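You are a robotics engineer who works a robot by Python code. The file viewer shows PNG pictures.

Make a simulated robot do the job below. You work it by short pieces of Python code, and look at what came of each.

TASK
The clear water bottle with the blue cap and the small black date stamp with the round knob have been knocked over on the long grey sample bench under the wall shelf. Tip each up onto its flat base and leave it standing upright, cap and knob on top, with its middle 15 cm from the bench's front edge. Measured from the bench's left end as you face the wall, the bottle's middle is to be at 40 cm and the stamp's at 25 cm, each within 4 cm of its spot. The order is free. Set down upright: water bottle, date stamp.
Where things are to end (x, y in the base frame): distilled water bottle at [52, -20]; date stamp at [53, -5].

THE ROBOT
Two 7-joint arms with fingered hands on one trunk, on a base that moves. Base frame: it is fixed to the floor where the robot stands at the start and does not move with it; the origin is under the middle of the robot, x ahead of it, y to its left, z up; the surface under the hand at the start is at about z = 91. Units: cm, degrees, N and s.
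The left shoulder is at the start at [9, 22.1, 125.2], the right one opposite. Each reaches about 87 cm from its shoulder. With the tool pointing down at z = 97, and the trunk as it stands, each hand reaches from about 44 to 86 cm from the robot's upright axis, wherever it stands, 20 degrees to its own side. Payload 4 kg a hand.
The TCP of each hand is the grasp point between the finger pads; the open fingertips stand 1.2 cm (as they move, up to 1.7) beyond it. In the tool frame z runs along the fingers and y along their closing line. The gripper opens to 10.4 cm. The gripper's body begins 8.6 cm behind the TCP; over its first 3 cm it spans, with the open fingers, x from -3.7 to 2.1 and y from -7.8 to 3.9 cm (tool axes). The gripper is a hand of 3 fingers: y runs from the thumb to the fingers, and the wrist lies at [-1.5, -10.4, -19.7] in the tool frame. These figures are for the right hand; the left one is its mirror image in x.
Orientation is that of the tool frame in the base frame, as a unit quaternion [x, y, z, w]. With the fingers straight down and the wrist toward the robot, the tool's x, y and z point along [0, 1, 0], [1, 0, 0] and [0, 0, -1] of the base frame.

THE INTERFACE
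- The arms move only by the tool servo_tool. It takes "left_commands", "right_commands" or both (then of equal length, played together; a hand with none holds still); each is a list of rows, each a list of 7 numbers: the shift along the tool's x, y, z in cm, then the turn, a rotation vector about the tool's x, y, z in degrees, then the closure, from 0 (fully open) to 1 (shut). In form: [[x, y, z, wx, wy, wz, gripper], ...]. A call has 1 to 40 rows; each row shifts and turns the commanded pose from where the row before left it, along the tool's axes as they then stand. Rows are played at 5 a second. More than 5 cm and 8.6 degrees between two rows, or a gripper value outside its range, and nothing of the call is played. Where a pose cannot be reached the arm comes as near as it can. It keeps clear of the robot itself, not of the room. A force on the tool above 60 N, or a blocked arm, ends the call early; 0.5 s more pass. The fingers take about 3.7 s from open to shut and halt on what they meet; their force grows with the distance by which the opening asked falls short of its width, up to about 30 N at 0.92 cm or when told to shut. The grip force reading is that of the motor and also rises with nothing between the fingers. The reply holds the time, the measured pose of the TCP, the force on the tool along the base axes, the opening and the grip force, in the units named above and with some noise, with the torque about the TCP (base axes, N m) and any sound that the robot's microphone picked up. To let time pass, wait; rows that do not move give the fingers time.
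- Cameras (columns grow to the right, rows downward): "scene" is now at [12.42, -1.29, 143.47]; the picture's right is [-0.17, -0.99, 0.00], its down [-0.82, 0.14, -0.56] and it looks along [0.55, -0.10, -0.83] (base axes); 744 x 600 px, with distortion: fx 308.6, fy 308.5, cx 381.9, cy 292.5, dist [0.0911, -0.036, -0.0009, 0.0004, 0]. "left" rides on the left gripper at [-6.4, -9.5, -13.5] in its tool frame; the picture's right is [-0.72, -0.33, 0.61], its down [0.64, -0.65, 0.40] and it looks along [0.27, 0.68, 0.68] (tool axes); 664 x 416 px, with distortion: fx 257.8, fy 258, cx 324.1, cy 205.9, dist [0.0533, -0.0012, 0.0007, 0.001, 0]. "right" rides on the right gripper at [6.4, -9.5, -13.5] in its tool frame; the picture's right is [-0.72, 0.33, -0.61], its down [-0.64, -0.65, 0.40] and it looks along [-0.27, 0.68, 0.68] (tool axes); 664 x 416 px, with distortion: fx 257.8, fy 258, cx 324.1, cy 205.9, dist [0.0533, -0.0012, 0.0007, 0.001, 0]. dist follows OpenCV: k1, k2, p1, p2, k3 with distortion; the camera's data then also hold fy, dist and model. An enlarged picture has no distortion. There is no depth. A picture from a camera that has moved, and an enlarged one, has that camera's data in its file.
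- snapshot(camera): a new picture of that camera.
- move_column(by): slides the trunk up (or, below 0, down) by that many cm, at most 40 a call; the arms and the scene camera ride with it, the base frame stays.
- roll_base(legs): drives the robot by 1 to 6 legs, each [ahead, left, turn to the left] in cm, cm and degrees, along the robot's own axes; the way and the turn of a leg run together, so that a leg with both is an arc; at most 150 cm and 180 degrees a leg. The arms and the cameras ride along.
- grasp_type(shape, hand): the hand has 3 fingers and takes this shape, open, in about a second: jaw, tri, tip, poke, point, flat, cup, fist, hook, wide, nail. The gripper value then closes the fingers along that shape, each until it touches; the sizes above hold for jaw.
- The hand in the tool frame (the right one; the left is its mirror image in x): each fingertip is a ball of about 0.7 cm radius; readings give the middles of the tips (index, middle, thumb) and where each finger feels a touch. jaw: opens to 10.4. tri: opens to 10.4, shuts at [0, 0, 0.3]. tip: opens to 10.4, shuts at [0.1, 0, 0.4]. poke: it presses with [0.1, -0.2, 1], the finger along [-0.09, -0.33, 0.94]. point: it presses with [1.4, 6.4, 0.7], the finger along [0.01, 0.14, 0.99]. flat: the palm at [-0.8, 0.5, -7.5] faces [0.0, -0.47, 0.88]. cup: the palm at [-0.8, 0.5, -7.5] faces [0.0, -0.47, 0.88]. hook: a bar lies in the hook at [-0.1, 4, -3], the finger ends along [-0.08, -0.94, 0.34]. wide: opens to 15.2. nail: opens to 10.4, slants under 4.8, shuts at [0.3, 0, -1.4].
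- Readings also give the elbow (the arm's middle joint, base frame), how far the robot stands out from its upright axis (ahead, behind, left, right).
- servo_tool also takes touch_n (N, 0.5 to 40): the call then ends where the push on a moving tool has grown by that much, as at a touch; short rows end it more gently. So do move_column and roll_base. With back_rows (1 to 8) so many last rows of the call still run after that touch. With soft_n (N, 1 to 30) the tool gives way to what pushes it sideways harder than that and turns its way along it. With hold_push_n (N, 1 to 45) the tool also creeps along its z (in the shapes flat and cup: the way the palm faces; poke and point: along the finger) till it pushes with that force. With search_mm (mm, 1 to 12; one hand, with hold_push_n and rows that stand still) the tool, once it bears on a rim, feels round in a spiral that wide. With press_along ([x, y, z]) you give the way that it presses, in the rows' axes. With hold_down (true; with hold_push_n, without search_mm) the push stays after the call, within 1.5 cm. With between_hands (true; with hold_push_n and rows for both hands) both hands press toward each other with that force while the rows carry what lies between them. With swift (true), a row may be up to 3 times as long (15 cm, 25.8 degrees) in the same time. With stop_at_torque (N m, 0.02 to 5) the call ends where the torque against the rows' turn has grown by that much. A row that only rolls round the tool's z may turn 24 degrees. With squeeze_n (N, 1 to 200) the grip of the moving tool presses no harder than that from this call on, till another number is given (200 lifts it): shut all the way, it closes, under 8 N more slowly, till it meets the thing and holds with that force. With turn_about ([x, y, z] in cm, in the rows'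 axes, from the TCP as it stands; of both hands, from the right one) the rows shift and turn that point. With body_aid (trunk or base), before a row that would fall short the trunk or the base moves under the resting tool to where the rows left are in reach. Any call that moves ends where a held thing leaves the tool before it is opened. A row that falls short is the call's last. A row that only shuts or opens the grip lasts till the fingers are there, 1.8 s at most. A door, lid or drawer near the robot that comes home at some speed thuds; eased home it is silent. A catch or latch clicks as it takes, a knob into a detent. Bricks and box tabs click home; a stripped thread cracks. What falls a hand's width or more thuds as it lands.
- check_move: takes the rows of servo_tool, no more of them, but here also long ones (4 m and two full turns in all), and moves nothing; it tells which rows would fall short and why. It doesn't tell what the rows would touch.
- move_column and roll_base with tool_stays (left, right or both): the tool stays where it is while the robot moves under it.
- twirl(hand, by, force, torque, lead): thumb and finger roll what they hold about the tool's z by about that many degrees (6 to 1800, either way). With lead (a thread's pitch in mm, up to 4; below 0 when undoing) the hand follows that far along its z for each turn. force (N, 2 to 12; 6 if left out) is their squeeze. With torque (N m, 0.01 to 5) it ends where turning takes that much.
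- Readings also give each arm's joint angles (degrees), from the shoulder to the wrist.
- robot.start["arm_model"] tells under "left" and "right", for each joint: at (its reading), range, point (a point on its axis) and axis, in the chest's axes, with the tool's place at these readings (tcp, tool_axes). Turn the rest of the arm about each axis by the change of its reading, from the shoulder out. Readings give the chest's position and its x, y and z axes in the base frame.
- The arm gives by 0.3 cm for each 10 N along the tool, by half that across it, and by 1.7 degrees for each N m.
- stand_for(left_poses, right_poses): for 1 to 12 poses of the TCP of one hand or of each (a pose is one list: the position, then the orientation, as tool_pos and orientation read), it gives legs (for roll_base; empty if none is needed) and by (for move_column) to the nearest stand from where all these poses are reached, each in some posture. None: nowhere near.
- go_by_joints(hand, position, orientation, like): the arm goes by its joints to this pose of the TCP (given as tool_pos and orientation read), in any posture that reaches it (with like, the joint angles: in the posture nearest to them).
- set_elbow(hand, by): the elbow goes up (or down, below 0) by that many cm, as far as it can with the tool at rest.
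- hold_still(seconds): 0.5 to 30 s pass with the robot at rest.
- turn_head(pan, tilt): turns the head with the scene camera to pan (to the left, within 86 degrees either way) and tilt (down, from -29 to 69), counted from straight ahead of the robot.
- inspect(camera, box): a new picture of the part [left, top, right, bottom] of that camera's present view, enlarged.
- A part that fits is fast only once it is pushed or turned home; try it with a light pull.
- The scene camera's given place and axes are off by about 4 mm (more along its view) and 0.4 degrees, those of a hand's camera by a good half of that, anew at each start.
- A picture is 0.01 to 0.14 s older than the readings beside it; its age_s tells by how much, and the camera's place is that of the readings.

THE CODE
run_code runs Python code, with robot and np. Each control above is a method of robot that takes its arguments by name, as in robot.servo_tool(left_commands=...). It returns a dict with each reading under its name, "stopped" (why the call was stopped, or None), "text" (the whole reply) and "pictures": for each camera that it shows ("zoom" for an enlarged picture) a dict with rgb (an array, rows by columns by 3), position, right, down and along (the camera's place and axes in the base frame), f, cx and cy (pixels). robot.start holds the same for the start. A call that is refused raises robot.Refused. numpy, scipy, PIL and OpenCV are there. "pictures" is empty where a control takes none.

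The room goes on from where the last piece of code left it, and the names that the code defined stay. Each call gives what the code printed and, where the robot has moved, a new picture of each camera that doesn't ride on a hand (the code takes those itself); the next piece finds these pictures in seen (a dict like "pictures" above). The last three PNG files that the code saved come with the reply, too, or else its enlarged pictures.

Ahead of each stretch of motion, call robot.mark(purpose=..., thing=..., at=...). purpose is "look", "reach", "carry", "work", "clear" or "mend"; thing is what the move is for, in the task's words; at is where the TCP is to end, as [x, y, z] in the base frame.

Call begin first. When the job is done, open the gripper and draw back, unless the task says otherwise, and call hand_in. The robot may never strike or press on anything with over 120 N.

Request:
begin()

```text
The code runs in /workdir/runs/start0.
clock: 0.0
left_tool_pos: [53.36, 17.15, 122.23]
left_orientation: [0.707, 0.707, 0.0, -0.001]
left_ft_force: [0.1, 0.8, -0.9]
left_torque: [0.02, 0.04, 0.0]
left_finger_gap: 10.33
left_grasp_force: 0.1
left_shape: jaw
left_fingertips: [[-0.66, 5.75, 0.29], [1.1, 5.83, 0.4], [-0.01, -5.91, 0.21]]
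left_joint angles: [72.8, 66.0, -36.2, 118.8, 71.8, -99.5, 61.3]
left_elbow: [31.03, 45.26, 127.71]
right_tool_pos: [53.65, -29.21, 128.05]
right_orientation: [0.707, 0.707, -0.001, -0.001]
right_ft_force: [-0.2, -0.5, 0.4]
right_torque: [0.02, 0.01, -0.04]
right_finger_gap: 10.38
right_grasp_force: 0.0
right_shape: jaw
right_fingertips: [[0.57, 5.8, 0.32], [-1.03, 5.88, 0.4], [-0.03, -5.88, 0.26]]
right_joint angles: [66.1, 78.0, -22.2, 109.0, -100.0, 99.0, -138.4]
right_elbow: [25.16, -49.5, 129.11]
trunk travel left (down, up): [-65.3, 28.7]
robot x, y, heading: [0.18, -0.14, 0.2]
stands out: [61.4, 30.6, 52.6, 57.2]
chest position: [0.23, -0.02, 123.68]
chest axes: [[1.0, 0.0, -0.0025], [0.0, 1.0, 0.0004], [0.0025, -0.0004, 1.0]]
head pan, tilt: [-9.9, 56.1]
at 0 s; pictures: scene
```

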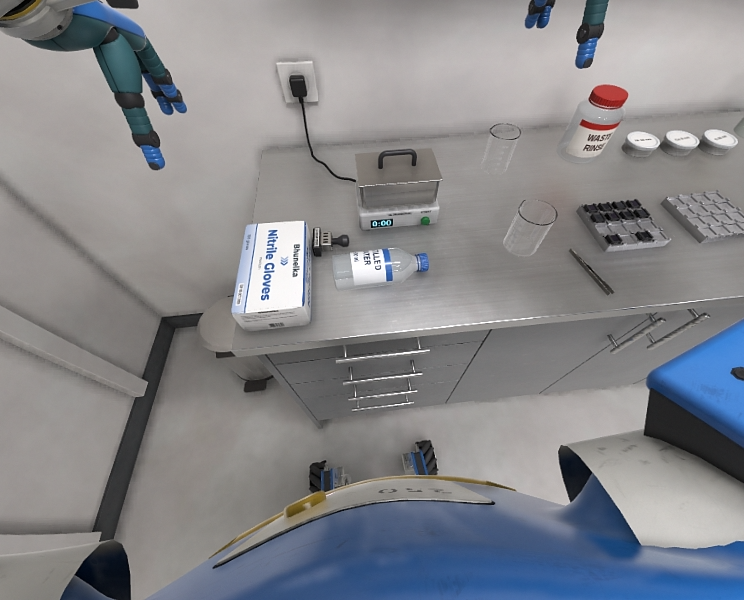

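```python
import json
print(robot.start.keys())
print({k:v for k,v in robot.start['pictures']['scene'].items() if k!='rgb'})
print(json.dumps(robot.start['arm_model']))
r=robot.inspect(camera='scene',box=[290,190,450,320])
z1=r['pictures']['zoom']
print({k:v for k,v in z1.items() if k!='rgb'}, z1['rgb'].shape)
r=robot.inspect(camera='scene',box=[290,210,370,275])
z2=r['pictures']['zoom']
r=robot.inspect(camera='scene',box=[200,100,600,400])
z3=r['pictures']['zoom']
```

```text
dict_keys(['stopped', 'text', 'clock', 'left_tool_pos', 'left_orientation', 'left_ft_force', 'left_torque', 'left_finger_gap', 'left_grasp_force', 'left_shape', 'left_fingertips', 'left_joint angles', 'left_elbow', 'right_tool_pos', 'right_orientation', 'right_ft_force', 'right_torque', 'right_finger_gap', 'right_grasp_force', 'right_shape', 'right_fingertips', 'right_joint angles', 'right_elbow', 'trunk travel left (down, up)', 'robot x, y, heading', 'stands out', 'chest position', 'chest axes', 'head pan, tilt', 'pictures', 'arm_model'])
{'position': array([ 12.42,  -1.29, 143.47]), 'right': array([-0.1718, -0.9851,  0.    ]), 'down': array([-0.8193,  0.1429, -0.5553]), 'along': array([ 0.5471, -0.0954, -0.8316]), 'f': 308.6, 'cx': 381.9, 'cy': 292.5, 'fy': 308.5, 'dist': array([ 0.0911, -0.036 , -0.0009,  0.0004,  0.    ]), 'model': 'radial', 'age_s': 0.017}
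{"left": {"at": [72.83, 66.04, -36.19, 118.81, 71.79, -99.5, 61.31], "range": [[-66.0, 170.0], [-23.0, 147.0], [-147.0, 147.0], [2.0, 144.0], [-164.0, 164.0], [-115.0, 115.0], [-172.0, 172.0]], "point": [[6.69, 15.55, 0.1], [8.66, 22.12, 1.49], [14.7, 29.58, 1.86], [30.76, 45.3, 4.21], [36.21, 37.67, 9.31], [42.24, 18.85, 18.42], [45.56, 18.85, 14.04]], "axis": [[0.0007, -0.9555, -0.2951], [0.293, -0.282, 0.9136], [-0.6285, -0.7769, -0.0382], [0.4085, -0.2879, -0.8661], [-0.2771, 0.865, -0.4183], [-0.6985, -0.4803, -0.5305], [-0.605, 0.0004, 0.7962]], "slides": [false, false, false, false, false, false, false], "tcp": [52.76, 17.33, -1.27], "tool_axes": [[0.0, 1.0, -0.0004], [1.0, 0.0, 0.004], [0.004, -0.0004, -1.0]]}, "right": {"at": [66.14, 77.99, -22.24, 108.96, -100.02, 98.98, -138.4], "range": [[-66.0, 170.0], [-23.0, 147.0], [-147.0, 147.0], [2.0, 144.0], [-164.0, 164.0], [-115.0, 115.0], [-172.0, 172.0]], "point": [[6.69, -15.45, 0.11], [8.58, -22.08, 1.29], [12.86, -30.65, 1.98], [24.87, -49.48, 5.45], [31.85, -44.91, 12.11], [42.59, -30.63, 24.53], [45.92, -30.63, 20.15]], "axis": [[-0.0007, -0.9552, 0.2959], [-0.4023, -0.2706, -0.8746], [0.4459, -0.8923, 0.071], [-0.5878, -0.2321, 0.775], [0.4936, 0.6561, 0.5708], [-0.529, 0.7475, -0.4018], [0.6048, -0.0001, -0.7963]], "slides": [false, false, false, false, false, false, false], "tcp": [53.11, -29.13, 4.84], "tool_axes": [[-0.0003, 1.0, -0.0003], [1.0, 0.0003, 0.0038], [0.0038, -0.0003, -1.0]]}}
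{'position': array([ 12.42,  -1.29, 143.47]), 'right': array([-0.1718, -0.9851,  0.    ]), 'down': array([-0.8193,  0.1429, -0.5553]), 'along': array([ 0.5471, -0.0954, -0.8316]), 'f': 1443.0, 'cx': 426.6, 'cy': 474.3, 'age_s': 0.017} (603, 744, 3)
at 0 s; pictures: 002_zoom.png, 003_zoom.png, 004_zoom.png
```

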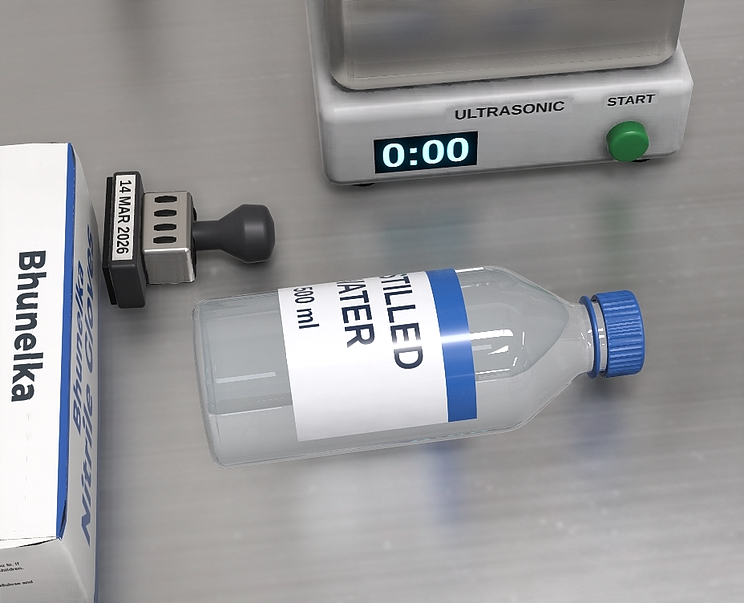

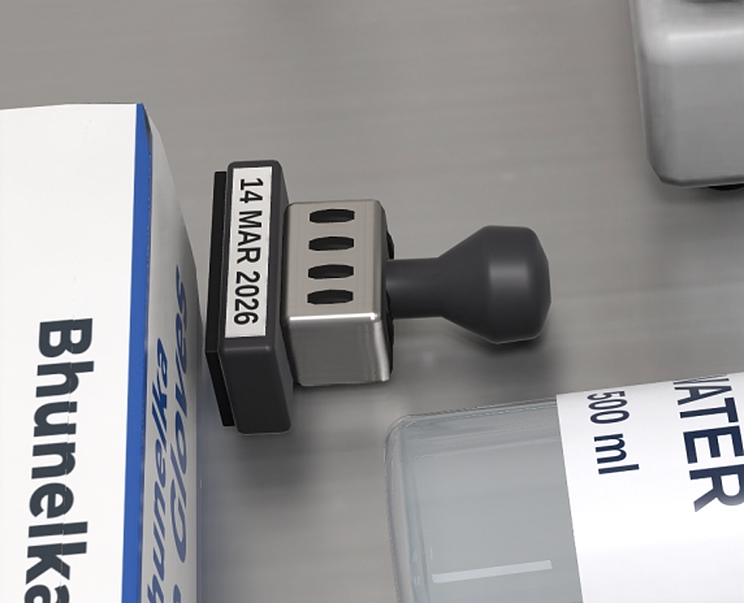

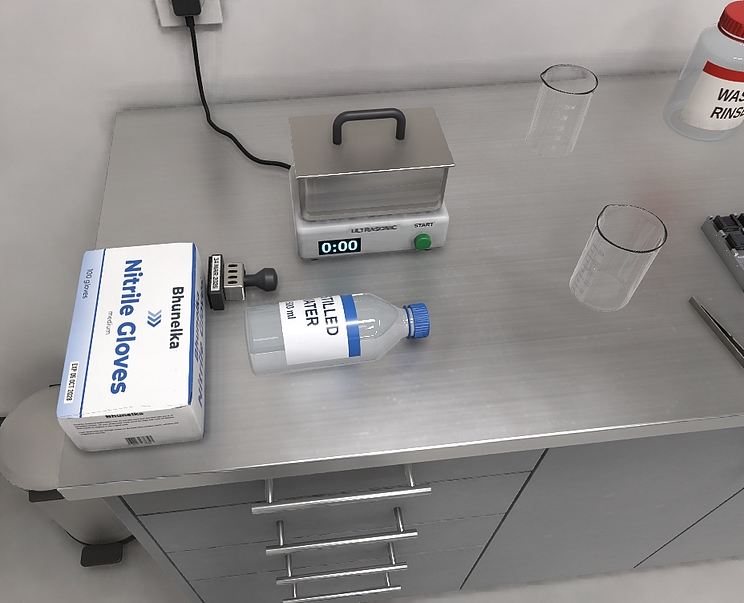

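```python
import cv2
from PIL import Image
from scipy.spatial.transform import Rotation as R
def ray(p,u,v):
    if p.get('dist') is not None:
        K=np.array([[p['f'],0,p['cx']],[0,p.get('fy',p['f']),p['cy']],[0,0,1]])
        x,y=cv2.undistortPoints(np.array([[[u,v]]],float),K,np.array(p['dist']))[0,0]
    else:
        x=(u-p['cx'])/p['f']; y=(v-p['cy'])/p['f']
    d=np.array(p['right'])*x+np.array(p['down'])*y+np.array(p['along'])
    return np.array(p['position'],float),d/np.linalg.norm(d)
def onz(p,u,v,z):
    o,d=ray(p,u,v); return o+d*(z-o[2])/d[2]
def proj(p,P):
    q=np.array(P,float)-p['position']
    c=np.array([q@p['right'],q@p['down'],q@p['along']])
    if p.get('dist') is not None:
        K=np.array([[p['f'],0,p['cx']],[0,p.get('fy',p['f']),p['cy']],[0,0,1]])
        return cv2.projectPoints(c[None],np.zeros(3),np.zeros(3),K,np.array(p['dist']))[0][0,0]
    return np.array([p['cx']+p['f']*c[0]/c[2],p['cy']+p['f']*c[1]/c[2]])
def tri(obs):
    A=np.zeros((3,3));b=np.zeros(3);rs=[]
    for p,u,v in obs:
        o,d=ray(p,u,v);M=np.eye(3)-np.outer(d,d);A+=M;b+=M@o;rs.append((o,M))
    X=np.linalg.solve(A,b)
    return X.round(2),[round(float(np.linalg.norm(M@(X-o))),2) for o,M in rs]
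np.set_printoptions(precision=2,suppress=True)
s0=robot.start['pictures']['scene']
L0=robot.snapshot(camera='left')['pictures']['left']
R0=robot.snapshot(camera='right')['pictures']['right']
Image.fromarray(L0['rgb']).save('L0.png');Image.fromarray(R0['rgb']).save('R0.png')
for n,(u,v) in dict(fl=(58,487),fr=(743,412),bl=(116,110),gl=(204,438)).items(): print(n,onz(z3,u,v,91))
print('cap',onz(z1,642,332,94.3),'base',onz(z1,203,383,94.3))
print('knob',onz(z2,548,285,92.5),'base',onz(z2,215,300,92.5))
for P in ([55,-12,94],[59,0,92]): print(proj(L0,P),proj(R0,P))
```

```text
fl [39.34 21.18 91.  ]
fr [ 35.76 -47.34  91.  ]
bl [101.4   17.92  91.  ]
gl [42.24  7.29 91.  ]
cap [ 50.54 -17.53  94.3 ] base [51.04  1.69 94.3 ]
knob [60.82 -2.32 92.5 ] base [61.7   5.56 92.5 ]
[689.99 158.67] [ 79.53 245.48]
[539.43 212.55] [ 18.54 176.33]
at 0 s; pictures: L0.png, R0.png
```

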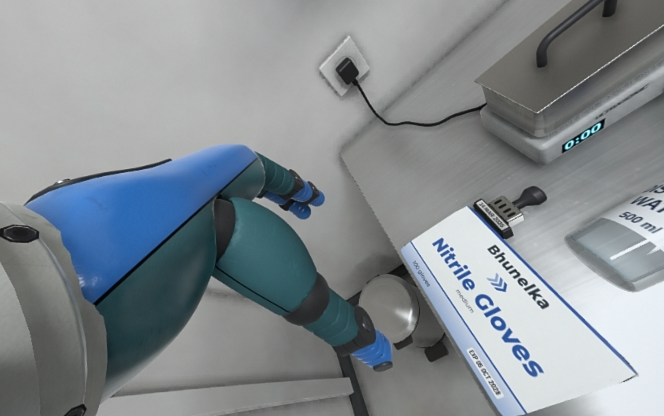

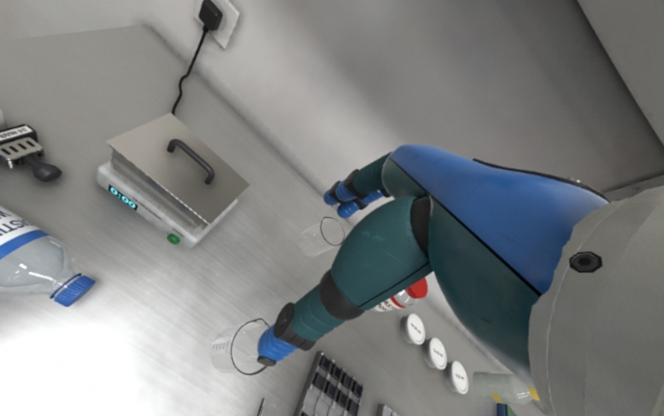

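```python
zl=robot.inspect(camera='left',box=[455,170,565,250])['pictures']['zoom']
zr=robot.inspect(camera='right',box=[0,110,110,200])['pictures']['zoom']
zr2=robot.inspect(camera='right',box=[0,170,200,320])['pictures']['zoom']
for p in (zl,zr,zr2): print({k:v for k,v in p.items() if k!='rgb'}, p['rgb'].shape)
```

```text
{'position': array([ 44.07,  10.88, 135.58]), 'right': array([-0.33, -0.72, -0.61]), 'down': array([-0.65,  0.64, -0.4 ]), 'along': array([ 0.68,  0.27, -0.68]), 'f': 1358.6, 'cx': -614.9, 'cy': 186.6, 'age_s': 0.038} (415, 664, 3)
{'position': array([ 44.33, -22.82, 141.69]), 'right': array([ 0.33, -0.72,  0.61]), 'down': array([-0.65, -0.64, -0.4 ]), 'along': array([ 0.68, -0.27, -0.68]), 'f': 1233.4, 'cx': 1551.6, 'cy': 442.3, 'age_s': 0.039} (415, 664, 3)
{'position': array([ 44.33, -22.82, 141.69]), 'right': array([ 0.33, -0.72,  0.61]), 'down': array([-0.65, -0.64, -0.4 ]), 'along': array([ 0.68, -0.27, -0.68]), 'f': 727.4, 'cx': 919.7, 'cy': 100.1, 'age_s': 0.039} (415, 664, 3)
at 0 s; pictures: 007_zoom.png, 008_zoom.png, 009_zoom.png
```

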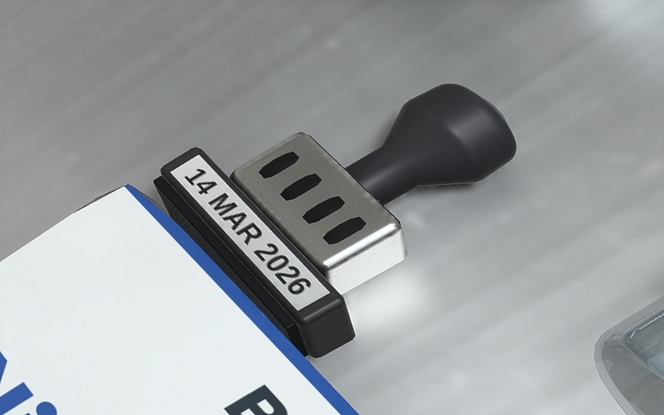

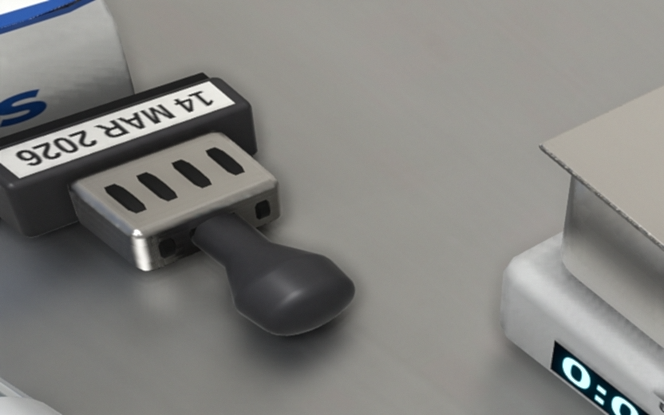

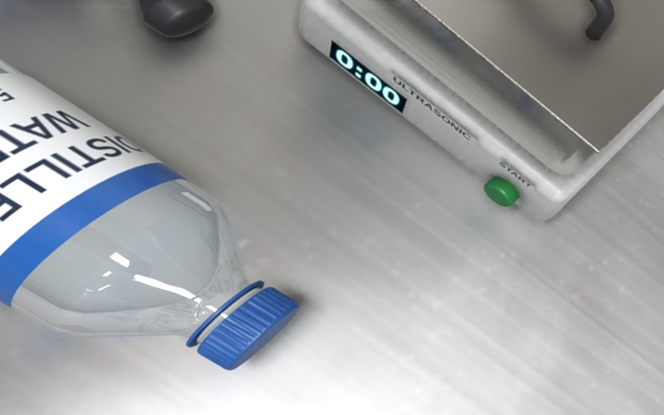

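```python
for a,b,c in zip([(332,216),(331,244),(331,272),(330,297)],[(279,165),(301,187),(323,209),(344,231)],[(225,161),(191,174),(157,186),(124,198)]):
    print('slot',tri([(z2,*a),(zl,*b),(zr,*c)]), tri([(zl,*b),(zr,*c)]))
print('lab far base',tri([(z2,233,168),(zl,171,173),(zr,209,82)]))
print('lab far knob',tri([(z2,272,167),(zl,198,155),(zr,235,103)]))
print('lab near base',tri([(z2,226,336),(zl,298,309)]))
print('lab near knob',tri([(z2,265,336),(zl,329,292),(zr,20,178)]))
print('knob c',tri([(z2,500,285),(zl,459,133),(zr,294,290)]))
print('box far right top corner',tri([(z2,142,104),(zl,128,185)]))
print('start btn',tri([(z1,628,143),(zr2,501,192)]))
print('cap c',tri([(z1,620,333),(zr2,250,328)]))
print('lid corner', tri([(z3,296,177),(zr,540,146),(L0,475,81)]))
print('lid corner2', tri([(z3,455,164),(zr2,599,152)]))
print('bench bl', tri([(z3,116,110),(L0,340,153),(R0,146,25)]))
print('box near right top',tri([(z3,197,406),(L0,638,375)]))
print('box far left top',tri([(z3,84,251),(L0,399,251)]))
zl2=robot.inspect(camera='left',box=[544,170,664,300])['pictures']['zoom']
z4=robot.inspect(camera='scene',box=[380,230,440,290])['pictures']['zoom']
z5=robot.inspect(camera='scene',box=[325,240,400,300])['pictures']['zoom']
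```

```text
slot (array([62.9 ,  2.48, 93.51]), [0.07, 0.06, 0.05]) (array([62.91,  2.46, 93.43]), [0.04, 0.04])
slot (array([61.99,  2.56, 93.51]), [0.07, 0.05, 0.05]) (array([62.  ,  2.54, 93.44]), [0.03, 0.03])
slot (array([61.12,  2.64, 93.51]), [0.05, 0.05, 0.04]) (array([61.12,  2.62, 93.47]), [0.04, 0.04])
slot (array([60.3 ,  2.73, 93.52]), [0.05, 0.06, 0.04]) (array([60.3 ,  2.71, 93.46]), [0.04, 0.04])
lab far base (array([64.5 ,  4.65, 93.87]), [0.11, 0.09, 0.07])
lab far knob (array([64.45,  3.76, 93.83]), [0.07, 0.07, 0.05])
lab near base (array([58.99,  5.13, 94.12]), [0.02, 0.02])
lab near knob (array([59.07,  4.24, 93.82]), [0.07, 0.06, 0.05])
knob c (array([61.19, -1.3 , 92.33]), [0.11, 0.12, 0.1])
box far right top corner (array([63.02,  6.18, 97.65]), [0.0, 0.0])
start btn (array([ 62.49, -19.95,  93.94]), [0.05, 0.05])
cap c (array([ 50.32, -16.28,  94.86]), [0.15, 0.15])
lid corner (array([ 67.57,  -5.18, 103.93]), [2.27, 2.97, 5.14])
lid corner2 (array([ 63.46, -22.63, 103.74]), [0.03, 0.03])
bench bl (array([101.26,  17.63,  90.61]), [0.51, 0.37, 0.22])
box near right top (array([42.35,  7.04, 96.72]), [0.22, 0.22])
box far left top (array([63.49, 17.89, 97.88]), [0.0, 0.0])
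at 0 s; pictures: 010_zoom.png, 011_zoom.png, 012_zoom.png
```

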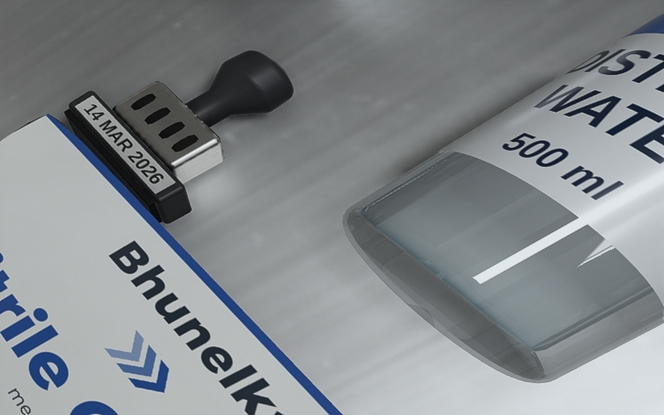

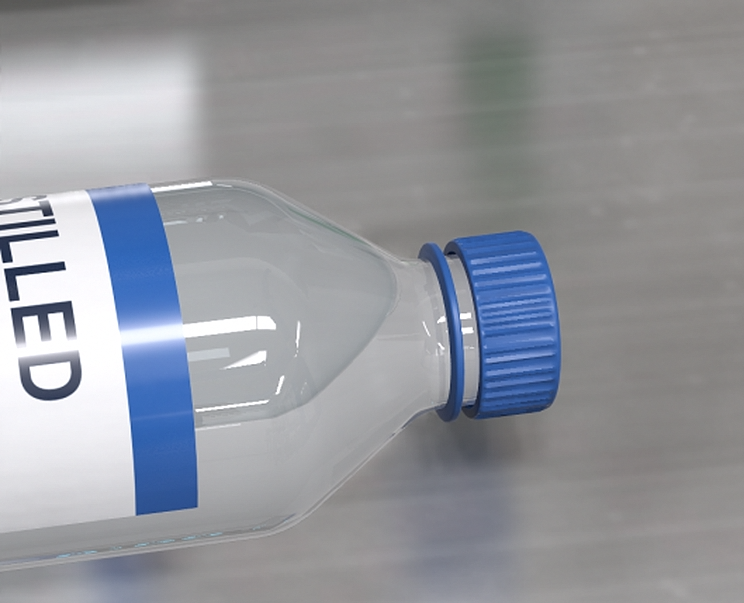

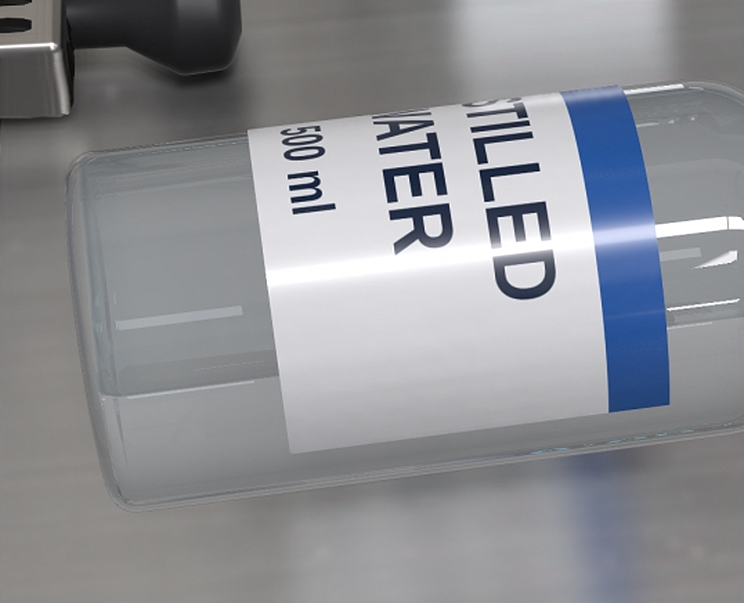

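```python
from scipy.optimize import least_squares
sil=[(z5,110,149),(z5,247,130),(z5,620,86),(z5,140,511),(z5,400,477),(z5,700,440),(zl2,400,177),(zl2,445,149),(zl2,640,27),(zl2,560,377),(zl2,660,318),(zr2,20,72),(zr2,160,160),(zr2,10,307)]
def res(q):
    x0,k,z0,r=q;a=np.array([k,1,0]);a/=np.linalg.norm(a);P=np.array([x0,0,z0]);e=[]
    for p,u,v in sil:
        o,d=ray(p,u,v);n=np.cross(d,a);n/=np.linalg.norm(n);e.append(abs((P-o)@n)-r)
    return e
s=least_squares(res,[51,0,94.5,3.5]);print(s.x,np.degrees(s.x[1]),s.fun)
zb=s.x[2]
print('base far/near',onz(z5,70,165,zb),onz(z5,118,500,zb))
print('cap top far/near',onz(z4,537,240,zb),onz(z4,552,405,zb),'cap bottom',onz(z4,457,240,zb),onz(z4,470,415,zb))
print('shoulder',onz(z4,235,180,zb),onz(z4,285,530,zb))
print('neck',onz(z4,400,260,zb),onz(z4,420,413,zb))
print('base l',onz(zl2,345,215,zb),onz(zl2,535,382,zb))
for n,(u,v) in dict(fl=(58,487),fm=(400,451),fr=(743,412),bl=(116,110),gl=(204,438),beaker=(598,288),us_l=(303,260),us_r=(443,249)).items(): print(n,onz(z3,u,v,90.9))
print('beaker top',tri([(z3,631,227),(R0,252,347)]))
print('lid', onz(z3,296,177,103.74),onz(z3,289,117,103.74),onz(z3,433,108,103.74))
print('handle',tri([(z3,370,113),(R0,195,156)]))
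# stamp
for n,(u,v,z) in dict(b1=(228,163,93.85),b2=(279,162,93.85),b3=(221,347,93.85),b4=(276,348,93.85),pad1=(215,172,93.7),pad2=(205,350,93.7),lo1=(238,432,90.9),lo2=(290,431,90.9),m1=(287,203,93.5),m2=(382,201,93.45),m3=(284,318,93.5),m4=(384,318,93.45),m5=(392,380,91.2),kt=(550,287,92.3),k1=(505,226,92.3),k2=(505,344,92.3),s1=(410,259,92.3),s2=(410,319,92.3)).items(): print(n,onz(z2,u,v,z))
print(tri([(z2,290,431),(zl,355,336)]), tri([(z2,390,380),(zl,405,259),(zr,143,270)]))
```

```text
[50.76  0.01 94.45  3.61] 0.804948370338669 [ 0.01  0.06  0.04  0.02  0.02  0.06 -0.07 -0.07 -0.04  0.02 -0.12  0.01
  0.05  0.  ]
base far/near [55.31  1.68 94.45] [46.7   1.48 94.45]
cap top far/near [ 52.58 -17.67  94.45] [ 48.35 -16.89  94.45] cap bottom [ 52.86 -16.04  94.45] [ 48.38 -15.22  94.45]
shoulder [ 55.26 -11.85  94.45] [ 46.27 -11.03  94.45]
neck [ 52.54 -14.76  94.45] [ 48.6  -14.26  94.45]
base l [54.31  1.21 94.45] [47.33  1.66 94.45]
fl [39.39 21.22 90.9 ]
fm [ 37.52 -11.67  90.9 ]
fr [ 35.81 -47.43  90.9 ]
bl [101.57  17.96  90.9 ]
gl [42.29  7.31 90.9 ]
beaker [ 54.48 -39.74  90.9 ]
us_l [65.08 -5.85 90.9 ]
us_r [ 63.96 -23.34  90.9 ]
beaker top (array([ 53.41, -38.59, 101.49]), [0.19, 0.19])
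lid [ 64.25  -5.67 103.74] [ 74.98  -6.28 103.74] [ 73.88 -22.96 103.74]
handle (array([ 69.45, -14.57, 106.67]), [0.12, 0.12])
b1 [64.82  4.84 93.85]
b2 [64.64  3.63 93.85]
b3 [58.91  5.31 93.85]
b4 [58.67  4.07 93.85]
pad1 [64.73  5.18 93.7 ]
pad2 [59.02  5.7  93.7 ]
lo1 [58.9   5.45 90.9 ]
lo2 [58.72  4.23 90.9 ]
m1 [63.6   3.56 93.5 ]
m2 [63.32  1.31 93.45]
m3 [59.89  3.87 93.5 ]
m4 [59.54  1.58 93.45]
m5 [59.63  1.68 91.2 ]
kt [60.94 -2.37 92.3 ]
k1 [63.13 -1.51 92.3 ]
k2 [59.3  -1.11 92.3 ]
s1 [62.43  0.87 92.3 ]
s2 [60.48  1.04 92.3 ]
(array([58.62,  4.2 , 91.02]), [0.02, 0.02]) (array([59.6 ,  1.77, 91.21]), [0.05, 0.08, 0.05])
at 0 s; pictures: none, as the robot has not moved
```

```python
zh=robot.inspect(camera='scene',box=[0,0,240,190])['pictures']['zoom']
zh2=robot.inspect(camera='left',box=[180,120,440,400])['pictures']['zoom']
AM=robot.start['arm_model']
def fk(hand,q,chest=None,axes=None):
    m=AM[hand];Rm=np.eye(3);t=np.zeros(3);pts=[]
    for i in range(7):
        p=np.array(m['point'][i]);a=np.array(m['axis'][i]);a=a/np.linalg.norm(a)
        pts.append(Rm@p+t)
        Ri=R.from_rotvec(a*np.radians(q[i]-m['at'][i])).as_matrix()
        t=t+Rm@(p-Ri@p);Rm=Rm@Ri
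    tcp=Rm@np.array(m['tcp'])+t;T=Rm@np.array(m['tool_axes']).T
    c=np.array(robot.start['chest position'] if chest is None else chest);A=np.array(robot.start['chest axes'] if axes is None else axes).T
    return c+A@tcp,A@T,np.array([c+A@p for p in pts])
print(fk('left',AM['left']['at']))
Rdown=R.from_matrix(np.array([[0,1,0],[1,0,0],[0,0,-1]]).T)
def ori(tilt,yaw=0,pitch=0):
    # tilt>0: fingers point to +y
    return R.from_euler('z',yaw,degrees=True)*R.from_euler('y',pitch,degrees=True)*R.from_euler('x',tilt,degrees=True)*Rdown
def rows_from(p0,R0_,poses):
    rows=[];p=np.array(p0,float);Rc=R0_
    for P,Rn,g in poses:
        d=Rc.inv().apply(np.array(P,float)-p);w=(Rc.inv()*Rn).as_rotvec(degrees=True)
        rows.append([*map(float,d),*map(float,w),float(g)]);p=np.array(P,float);Rc=Rn
    return rows
st=robot.start
pl=np.array(st['left_tool_pos']);Rl=R.from_quat(st['left_orientation'])
for a,yaw in ((0,20),(20,0),(20,20),(30,20)):
    poses=[([50.7,-7,106],ori(a),0),([50.7,-6,93.7],ori(a),0),([50.7,-8,102],ori(a-20),0),([52,-20,102],ori(a-90,yaw),0),([52,-20,98.5],ori(a-90,yaw),0)]
    r=robot.check_move(left_commands=rows_from(pl,Rl,poses));print(a,yaw,r['text'])
print(r.keys())
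```

```text
(array([ 52.99,  17.31, 122.29]), array([[-0.,  1.,  0.],
       [ 1., -0.,  0.],
       [ 0.,  0., -1.]]), array([[  6.92,  15.53, 123.77],
       [  8.89,  22.1 , 125.16],
       [ 14.93,  29.56, 125.52],
       [ 31.  ,  45.28, 127.83],
       [ 36.46,  37.65, 132.91],
       [ 42.52,  18.82, 142.  ],
       [ 45.83,  18.82, 137.61]]))
0 20 every row is in reach
left fingertips at the last pose, as now bent (base frame): [[57.5, -18.2, 99.1], [57.6, -18.3, 97.4], [46.4, -22.1, 98.5]]
20 0 every row is in reach
left fingertips at the last pose, as now bent (base frame): [[57.7, -20.4, 99.0], [57.8, -19.9, 97.4], [46.0, -20.1, 98.4]]
20 20 every row is in reach
left fingertips at the last pose, as now bent (base frame): [[57.5, -18.4, 99.0], [57.5, -17.9, 97.4], [46.4, -22.1, 98.4]]
30 20 every row is in reach
left fingertips at the last pose, as now bent (base frame): [[57.6, -18.4, 98.9], [57.4, -17.7, 97.4], [46.4, -22.1, 98.4]]
dict_keys(['stopped', 'text', 'every row is in reach', 'left fingertips at the last pose, as now bent (base frame)', 'pictures'])
at 0 s; pictures: scene, 013_zoom.png, 014_zoom.png
```

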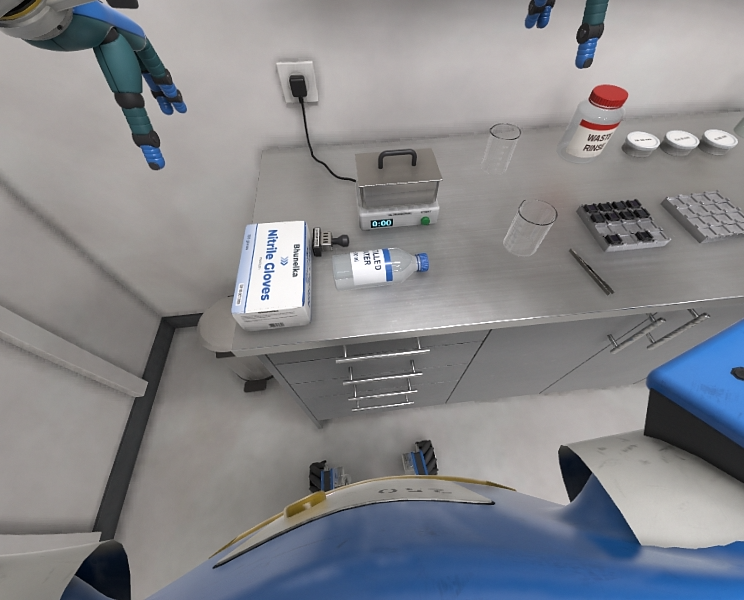

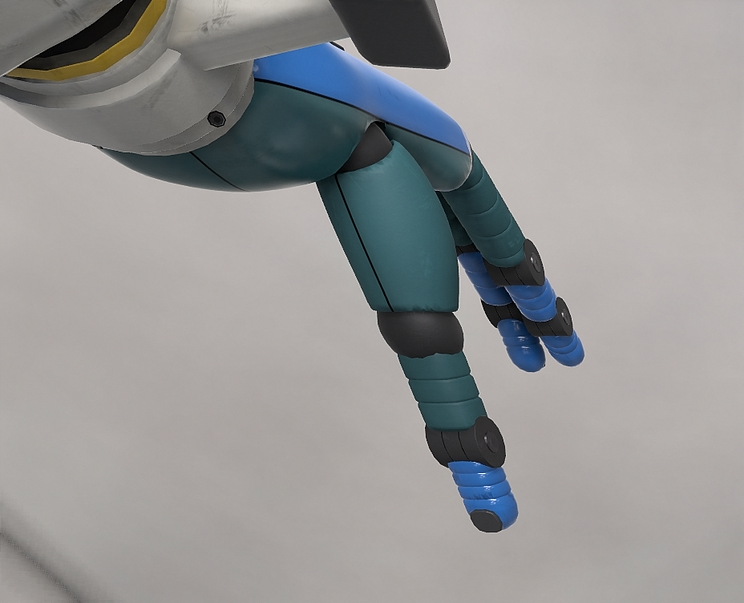

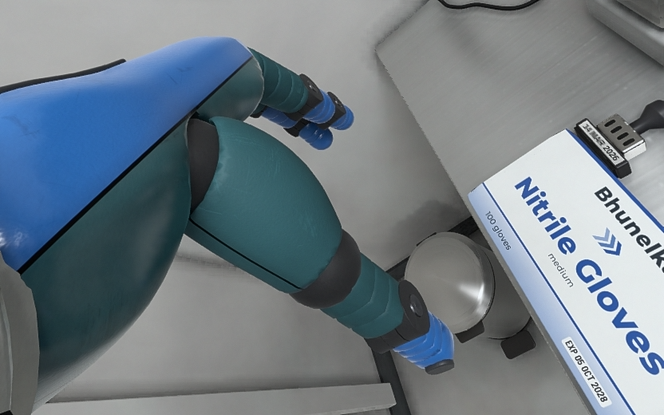

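```python
for n,a,b in [('t tip',(494,510),(437,355)),('t dip',(465,442),(402,315)),('t mcp',(422,333),(325,283)),('t base',(368,148),(200,150)),('i tip',(567,350),(343,118)),('i dip',(550,318),(320,105)),('i pip',(519,264),(295,92)),('m tip',(530,355),(321,137))]:
    X,e=tri([(zh,*a),(zh2,*b)]);print(n,Rl.inv().apply(X-pl),e)
def ik(hand,P,Rt,q0,chest=None,axes=None):
    q=np.array(q0,float);rg=np.array(AM[hand]['range'])
    def f(x):
        p,T,_=fk(hand,x,chest,axes)
        return np.r_[p-P,(R.from_matrix(T)*Rt.inv()).as_rotvec(degrees=True)*0.5,0.01*(x-q)]
    s=least_squares(f,np.clip(q,rg[:,0]+1,rg[:,1]-1),bounds=(rg[:,0],rg[:,1]));return s.x,np.linalg.norm(s.fun[:6])
q=st['left_joint angles']
for P,Rt in [([52,5,115],ori(10)),([50.7,-9,103],ori(15)),([50.7,-6,93.7],ori(15)),([51,-10,102],ori(-15,5)),([51.5,-15,102],ori(-45,12)),([52,-20,98.5],ori(-75,20)),([50,-10,103],ori(-60,20)),([56,0,110],ori(0,0)),([61,-2,99],ori(35,-5)),([61.6,2.6,92.4],ori(35,-5)),([58,-2,100],ori(0,5)),([53,-5,94],ori(-55,30))]:
    q,e=ik('left',np.array(P),Rt,q);pts=fk('left',q)[2]
    print(P,q.round(0),round(e,2),'elbow',pts[3].round(0),'wrist',pts[5].round(0),'flange',pts[6].round(0),'cam',(P+Rt.apply([-6.4,-9.5,-13.5])).round(1))
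```

```text
t tip [ 0.01 -6.31 -0.09] [0.14, 0.14]
t dip [-0.2  -5.4  -2.13] [0.34, 0.34]
t mcp [-0.45 -4.85 -5.51] [0.14, 0.14]
t base [-1.15 -2.8  -9.69] [0.3, 0.3]
i tip [-0.74  5.01 -0.21] [0.13, 0.13]
i dip [-0.28  6.02 -1.07] [0.1, 0.1]
i pip [-0.66  4.64 -3.7 ] [0.1, 0.1]
m tip [1.01 5.41 0.07] [0.12, 0.12]
[52, 5, 115] [  81.   43.  -54.  116.   58. -110.   75.] 0.01 elbow [ 39.  34. 126.] wrist [ 42.   3. 135.] flange [ 45.   4. 130.] cam [ 42.5  -3.6 127.2]
[50.7, -9, 103] [  82.   16.  -71.   97.   45. -108.   84.] 0.01 elbow [ 41.  19. 121.] wrist [ 40. -13. 122.] flange [ 44. -11. 118.] cam [ 41.2 -18.7 114.4]
[50.7, -6, 93.7] [  74.   18.  -79.   99.   37. -101.   87.] 0.0 elbow [ 40.  22. 117.] wrist [ 40. -10. 113.] flange [ 44.  -9. 109.] cam [ 41.2 -15.7 105.1]
[51, -10, 102] [ 68.  26. -64. 111.  36. -92.  99.] 0.01 elbow [ 39.  27. 115.] wrist [ 40.  -4. 121.] flange [ 43.  -5. 116.] cam [ 41.8 -13.5 116.7]
[51.5, -15, 102] [ 53.  24. -61. 114.  15. -74. 117.] 0.01 elbow [ 35.  29. 108.] wrist [ 38.  -2. 115.] flange [ 42.  -5. 112.] cam [ 41.2 -12.1 116.1]
[52, -20, 98.5] [ 34.  13. -63. 102. -27. -51. 145.] 0.03 elbow [27. 25. 98.] wrist [ 36.  -5. 102.] flange [ 40.  -8. 101.] cam [ 39.2 -12.6 108.2]
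[50, -10, 103] [ 41.  31. -60. 126.  -2. -70. 130.] 0.02 elbow [ 30.  34. 104.] wrist [ 34.   3. 112.] flange [ 38.   1. 109.] cam [ 38.2  -5.3 115.3]
[56, 0, 110] [  73.   35.  -53.  108.   47. -100.   74.] 0.03 elbow [ 39.  32. 120.] wrist [ 46.   2. 130.] flange [ 49.   2. 125.] cam [ 46.5  -6.4 123.5]
[61, -2, 99] [  80.   15.  -77.   79.   35. -102.   59.] 0.02 elbow [ 40.  19. 120.] wrist [ 50. -11. 116.] flange [ 53.  -9. 112.] cam [ 50.4 -14.1 106.4]
[61.6, 2.6, 92.4] [ 74.  20. -81.  80.  31. -96.  62.] 0.0 elbow [ 40.  23. 117.] wrist [ 50.  -7. 109.] flange [ 54.  -4. 106.] cam [51.  -9.5 99.8]
[58, -2, 100] [ 67.  29. -61. 100.  37. -94.  80.] 0.01 elbow [ 39.  29. 116.] wrist [ 47.  -1. 120.] flange [ 51.  -1. 115.] cam [ 49.1  -9.2 113.5]
[53, -5, 94] [ 27.  28. -56. 117. -13. -67. 127.] 0.03 elbow [24. 34. 99.] wrist [ 35.   5. 104.] flange [ 40.   3. 102.] cam [ 41.1  -3.4 107. ]
at 0 s; pictures: none, as the robot has not moved
```

```python
from scipy.interpolate import PchipInterpolator
def path(wps,step=2.5,dang=6.0,n=None):
    # wps: rows of x,y,z,tilt,yaw,pitch,grip
    W=np.array(wps,float)
    seg=np.maximum(np.maximum(np.linalg.norm(np.diff(W[:,:3],axis=0),axis=1)/step,np.linalg.norm(np.diff(W[:,3:6],axis=0),axis=1)/dang),1e-3)
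    s=np.r_[0,np.cumsum(seg)];f=PchipInterpolator(s,W)
    if n is None: n=int(np.ceil(s[-1]))+3
    v=np.minimum(np.minimum(np.arange(1,n+1)/3,np.arange(n,0,-1)/4),1);u=np.cumsum(v)/v.sum()*s[-1]
    return f(u)
def toposes(W): return [(w[:3],ori(*w[3:6]),float(np.clip(w[6],0,1))) for w in W]
last=robot.start
def show(r):
    for k in ('stopped','clock','left_tool_pos','left_orientation','left_ft_force','left_torque','left_finger_gap','left_grasp_force','left_fingertips','left_joint angles','left_elbow','chest position'): print(k,r.get(k))
    for k in r:
        if k not in robot.start and k!='pictures': print(k,r[k])
    print('tilt,pitch,yaw',(R.from_quat(r['left_orientation'])*Rdown.inv()).as_euler('xyz',degrees=True))
cmd=np.array([*pl,0,0,0,0.])
def plan(wps,**k):
    W=path([cmd]+list(wps),**k)
    return W,rows_from(cmd[:3],ori(*cmd[3:6]),toposes(W))
def go(wps,step=2.5,dang=6.0,n=None,**kw):
    global cmd,last
    W,rows=plan(wps,step=step,dang=dang,n=n)
    last=robot.servo_tool(left_commands=rows,**kw);cmd=W[-1].copy();show(last);return last
G=np.array([50.7,-5.5,93.5]);zt=ori(20).apply([0,0,1])
wps=[[51.3,-3.0,111,14,-0.6,0,0],[*(G-8.5*zt),20,-0.8,0,0],[*G,20,-0.8,0,0]]
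W,rows=plan(wps);print(W)
c=robot.check_move(left_commands=rows);print(c['text'])
if 'every row is in reach' in c['text']:
    robot.mark(purpose='reach',thing='water bottle',at=G.tolist())
    go(wps)
    L1=robot.snapshot(camera='left')['pictures']['left'];Image.fromarray(L1['rgb']).save('L1.png')
    R1=robot.snapshot(camera='right')['pictures']['right'];Image.fromarray(R1['rgb']).save('R1.png')
```

```text
[[ 53.27  16.29 122.05   0.49  -0.02   0.     0.  ]
 [ 53.11  14.61 121.63   1.47  -0.07   0.     0.  ]
 [ 52.86  12.19 120.88   2.92  -0.14   0.     0.  ]
 [ 52.63   9.89 119.99   4.36  -0.2    0.     0.  ]
 [ 52.41   7.7  118.98   5.77  -0.27   0.     0.  ]
 [ 52.2    5.63 117.86   7.17  -0.33   0.     0.  ]
 [ 52.     3.68 116.64   8.55  -0.39   0.     0.  ]
 [ 51.81   1.85 115.34   9.92  -0.44   0.     0.  ]
 [ 51.63   0.14 113.97  11.27  -0.5    0.     0.  ]
 [ 51.47  -1.45 112.55  12.61  -0.55   0.     0.  ]
 [ 51.31  -2.92 111.08  13.93  -0.6    0.     0.  ]
 [ 51.15  -4.41 109.43  15.42  -0.65   0.     0.  ]
 [ 50.98  -5.93 107.5   17.09  -0.71   0.     0.  ]
 [ 50.83  -7.25 105.39  18.62  -0.76   0.     0.  ]
 [ 50.73  -8.15 103.21  19.69  -0.79   0.     0.  ]
 [ 50.7   -8.4  101.09  20.    -0.8    0.     0.  ]
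 [ 50.7   -8.12  98.98  20.    -0.8    0.     0.  ]
 [ 50.7   -7.41  96.82  20.    -0.8    0.     0.  ]
 [ 50.7   -6.59  95.17  20.    -0.8    0.     0.  ]
 [ 50.7   -5.89  94.06  20.    -0.8    0.     0.  ]
 [ 50.7   -5.5   93.5   20.    -0.8    0.     0.  ]]
every row is in reach
left fingertips at the last pose, as now bent (base frame): [[56.4, -5.9, 93.0], [56.5, -4.3, 93.5], [44.7, -5.2, 93.3]]
stopped None
clock 5.5
left_tool_pos [50.45, -5.46, 93.53]
left_orientation [0.701, 0.692, 0.122, -0.121]
left_ft_force [-0.2, -0.2, 0.1]
left_torque [-0.02, 0.01, -0.02]
left_finger_gap 10.33
left_grasp_force 0.0
left_fingertips [[-0.66, 5.75, 0.29], [1.1, 5.83, 0.4], [-0.01, -5.91, 0.21]]
left_joint angles [88.1, 18.1, -92.7, 98.6, 50.9, -94.4, 95.4]
left_elbow [41.15, 20.09, 123.87]
chest position [0.36, -0.28, 123.64]
left joints allow a turn about the tool's z of [180.0, -80.0]
tilt,pitch,yaw [19.79  0.05 -0.73]
at 5 s; pictures: scene, L1.png, R1.png
```

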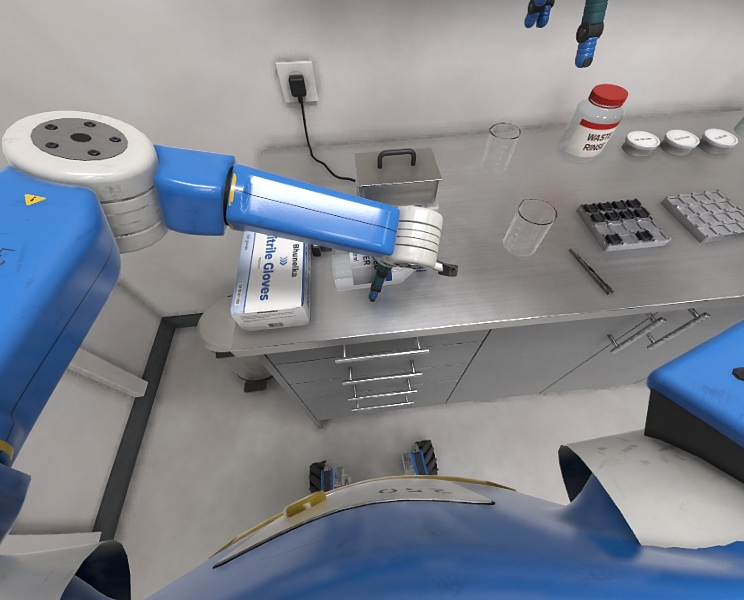

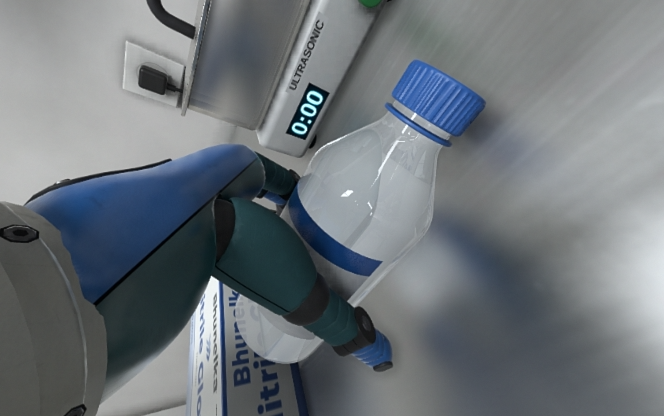

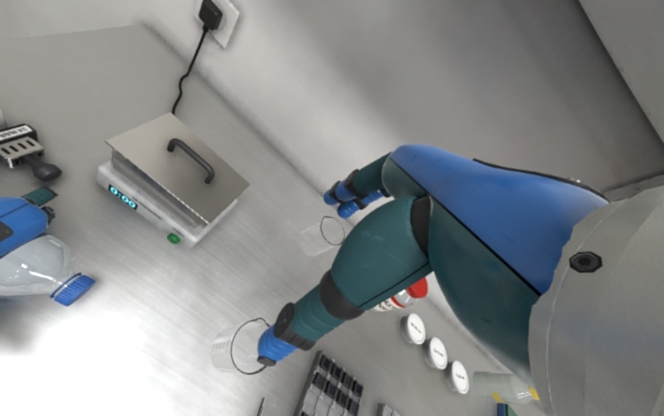

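```python
last=robot.servo_tool(left_commands=[[0,0,0,0,0,0,1]]*2);show(last)
L2=robot.snapshot(camera='left')['pictures']['left'];Image.fromarray(L2['rgb']).save('L2.png')
grasp_state=last
```

```text
stopped None
clock 8.6
left_tool_pos [50.58, -5.41, 93.52]
left_orientation [0.701, 0.692, 0.122, -0.122]
left_ft_force [-0.4, -1.3, -0.5]
left_torque [0.03, 0.04, -0.01]
left_finger_gap 5.51
left_grasp_force 30.1
left_fingertips [[-0.62, 3.64, 0.38], [1.21, 3.85, 0.37], [-0.11, -3.72, 0.32]]
left_joint angles [88.1, 18.2, -92.7, 98.8, 50.9, -94.5, 95.5]
left_elbow [41.12, 19.97, 123.81]
chest position [0.59, -0.2, 123.51]
left_mean force [-0.1, -0.01, -0.12]
left_touch [[-0.56, 3.45, -0.32], [1.26, 3.47, 0.24], [-0.01, -3.27, -0.12]]
right_mean force [0.08, 0.13, -0.07]
left joints allow a turn about the tool's z of [180.0, -80.0]
tilt,pitch,yaw [19.87  0.13 -0.72]
at 9 s; pictures: scene, L2.png
```

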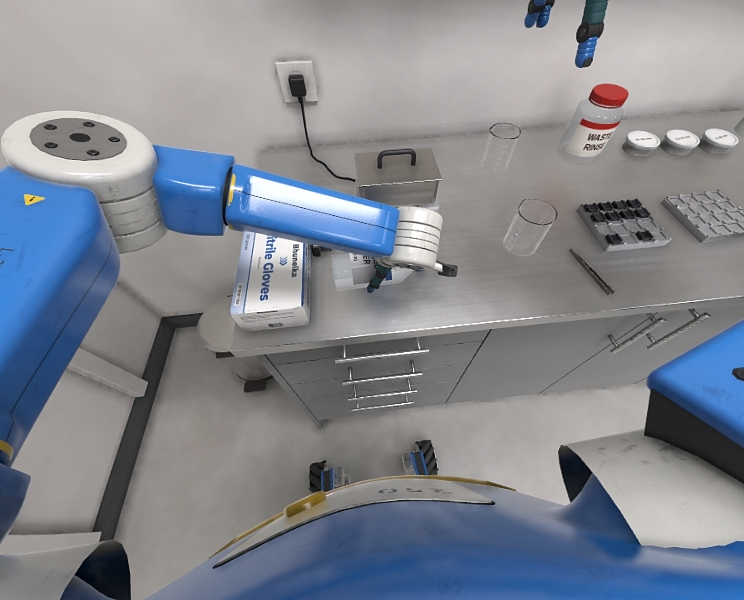

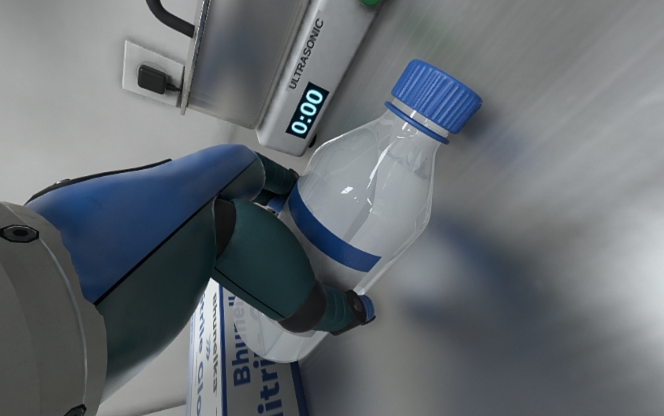

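```python
def sync(g=None):
    global cmd
    e=(R.from_quat(last['left_orientation'])*Rdown.inv()).as_euler('xyz',degrees=True)
    cmd=np.array([*last['left_tool_pos'],e[0],e[2],e[1],cmd[6] if g is None else g])
cmd[:3]=last['left_tool_pos'];cmd[6]=1
wps=[[50.6,-6.2,97.5,16,-0.8,0,1],[51.0,-11,101.5,-18,4,0,1],[51.8,-17,102,-52,11,0,1],[52.3,-20.8,100,-70,15,0,1]]
W,rows=plan(wps,step=1.5,dang=4.5);print(len(W))
for w in W:
    th=np.radians(20-w[3]);print(w,round(w[2]-7.05*np.sin(th)-2.65*np.cos(th),1))
c=robot.check_move(left_commands=rows);print(c['text'])
if 'every row is in reach' in c['text']:
    robot.mark(purpose='carry',thing='water bottle',at=[52.3,-20.8,98])
    go(wps,step=1.5,dang=4.5)
    L3=robot.snapshot(camera='left')['pictures']['left'];Image.fromarray(L3['rgb']).save('L3.png')
    R3=robot.snapshot(camera='right')['pictures']['right'];Image.fromarray(R3['rgb']).save('R3.png')
    z6=robot.inspect(camera='scene',box=[360,160,520,300])['pictures']['zoom'];Image.fromarray(z6['rgb']).save('z6.png')
```

```text
26
[50.58 -5.48 94.06 19.75 -0.8   0.    1.  ] 91.4
[50.58 -5.63 95.14 19.04 -0.8   0.    1.  ] 92.4
[50.59 -5.91 96.59 17.58 -0.8   0.    1.  ] 93.6
[50.6  -6.25 97.6  15.74 -0.8   0.    1.  ] 94.4
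[50.62 -6.66 98.36 13.14 -0.64  0.    1.  ] 94.9
[50.65 -7.16 99.05  9.66 -0.27  0.    1.  ] 95.2
[50.7  -7.73 99.68  5.5   0.28  0.    1.  ] 95.3
[ 50.75  -8.35 100.23   0.88   0.95   0.     1.  ] 95.4
[ 50.81  -9.   100.7   -4.01   1.71   0.     1.  ] 95.4
[ 50.87  -9.68 101.07  -8.95   2.5    0.     1.  ] 95.3
[ 50.94 -10.36 101.34 -13.73   3.29   0.     1.  ] 95.2
[ 51.   -11.02 101.5  -18.14   4.02   0.     1.  ] 95.1
[ 51.07 -11.69 101.61 -22.31   4.76   0.     1.  ] 94.9
[ 51.16 -12.37 101.7  -26.47   5.55   0.     1.  ] 94.8
[ 51.25 -13.08 101.79 -30.63   6.38   0.     1.  ] 94.7
[ 51.35 -13.8  101.86 -34.78   7.25   0.     1.  ] 94.6
[ 51.46 -14.55 101.92 -38.93   8.15   0.     1.  ] 94.5
[ 51.57 -15.31 101.96 -43.08   9.05   0.     1.  ] 94.5
[ 51.68 -16.08 101.99 -47.22   9.96   0.     1.  ] 94.5
[ 51.78 -16.88 102.   -51.37  10.86   0.     1.  ] 94.5
[ 51.89 -17.7  101.89 -55.51  11.76   0.     1.  ] 94.4
[ 52.   -18.55 101.51 -59.66  12.67   0.     1.  ] 94.1
[ 52.12 -19.43 100.96 -63.8   13.6    0.     1.  ] 93.7
[ 52.21 -20.11 100.49 -66.9   14.3    0.     1.  ] 93.3
[ 52.27 -20.57 100.16 -68.97  14.76   0.     1.  ] 93.1
[ 52.3 -20.8 100.  -70.   15.    0.    1. ] 93.0
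every row is in reach
left fingertips at the last pose, as now bent (base frame): [[55.9, -20.4, 100.4], [56.1, -19.7, 98.7], [48.8, -22.0, 100.0]]
stopped None
clock 14.2
left_tool_pos [52.43, -20.62, 100.06]
left_orientation [0.498, 0.652, -0.348, 0.454]
left_ft_force [0.3, 0.2, -4.9]
left_torque [-0.07, -0.02, -0.01]
left_finger_gap 5.18
left_grasp_force 29.7
left_fingertips [[-0.44, 3.55, 0.42], [1.06, 3.85, 0.38], [-0.01, -3.5, 0.32]]
left_joint angles [47.5, 19.2, -69.8, 105.2, -14.5, -55.0, 147.5]
left_elbow [32.88, 26.73, 103.98]
chest position [0.55, -0.18, 123.65]
left_touch [[-0.52, 3.2, 0.04], [1.23, 3.38, 0.21], [0.08, -3.18, -0.28]]
left joints allow a turn about the tool's z of [60.0, -110.0]
tilt,pitch,yaw [-69.77   0.09  15.19]
at 14 s; pictures: scene, L3.png, R3.png, z6.png
```

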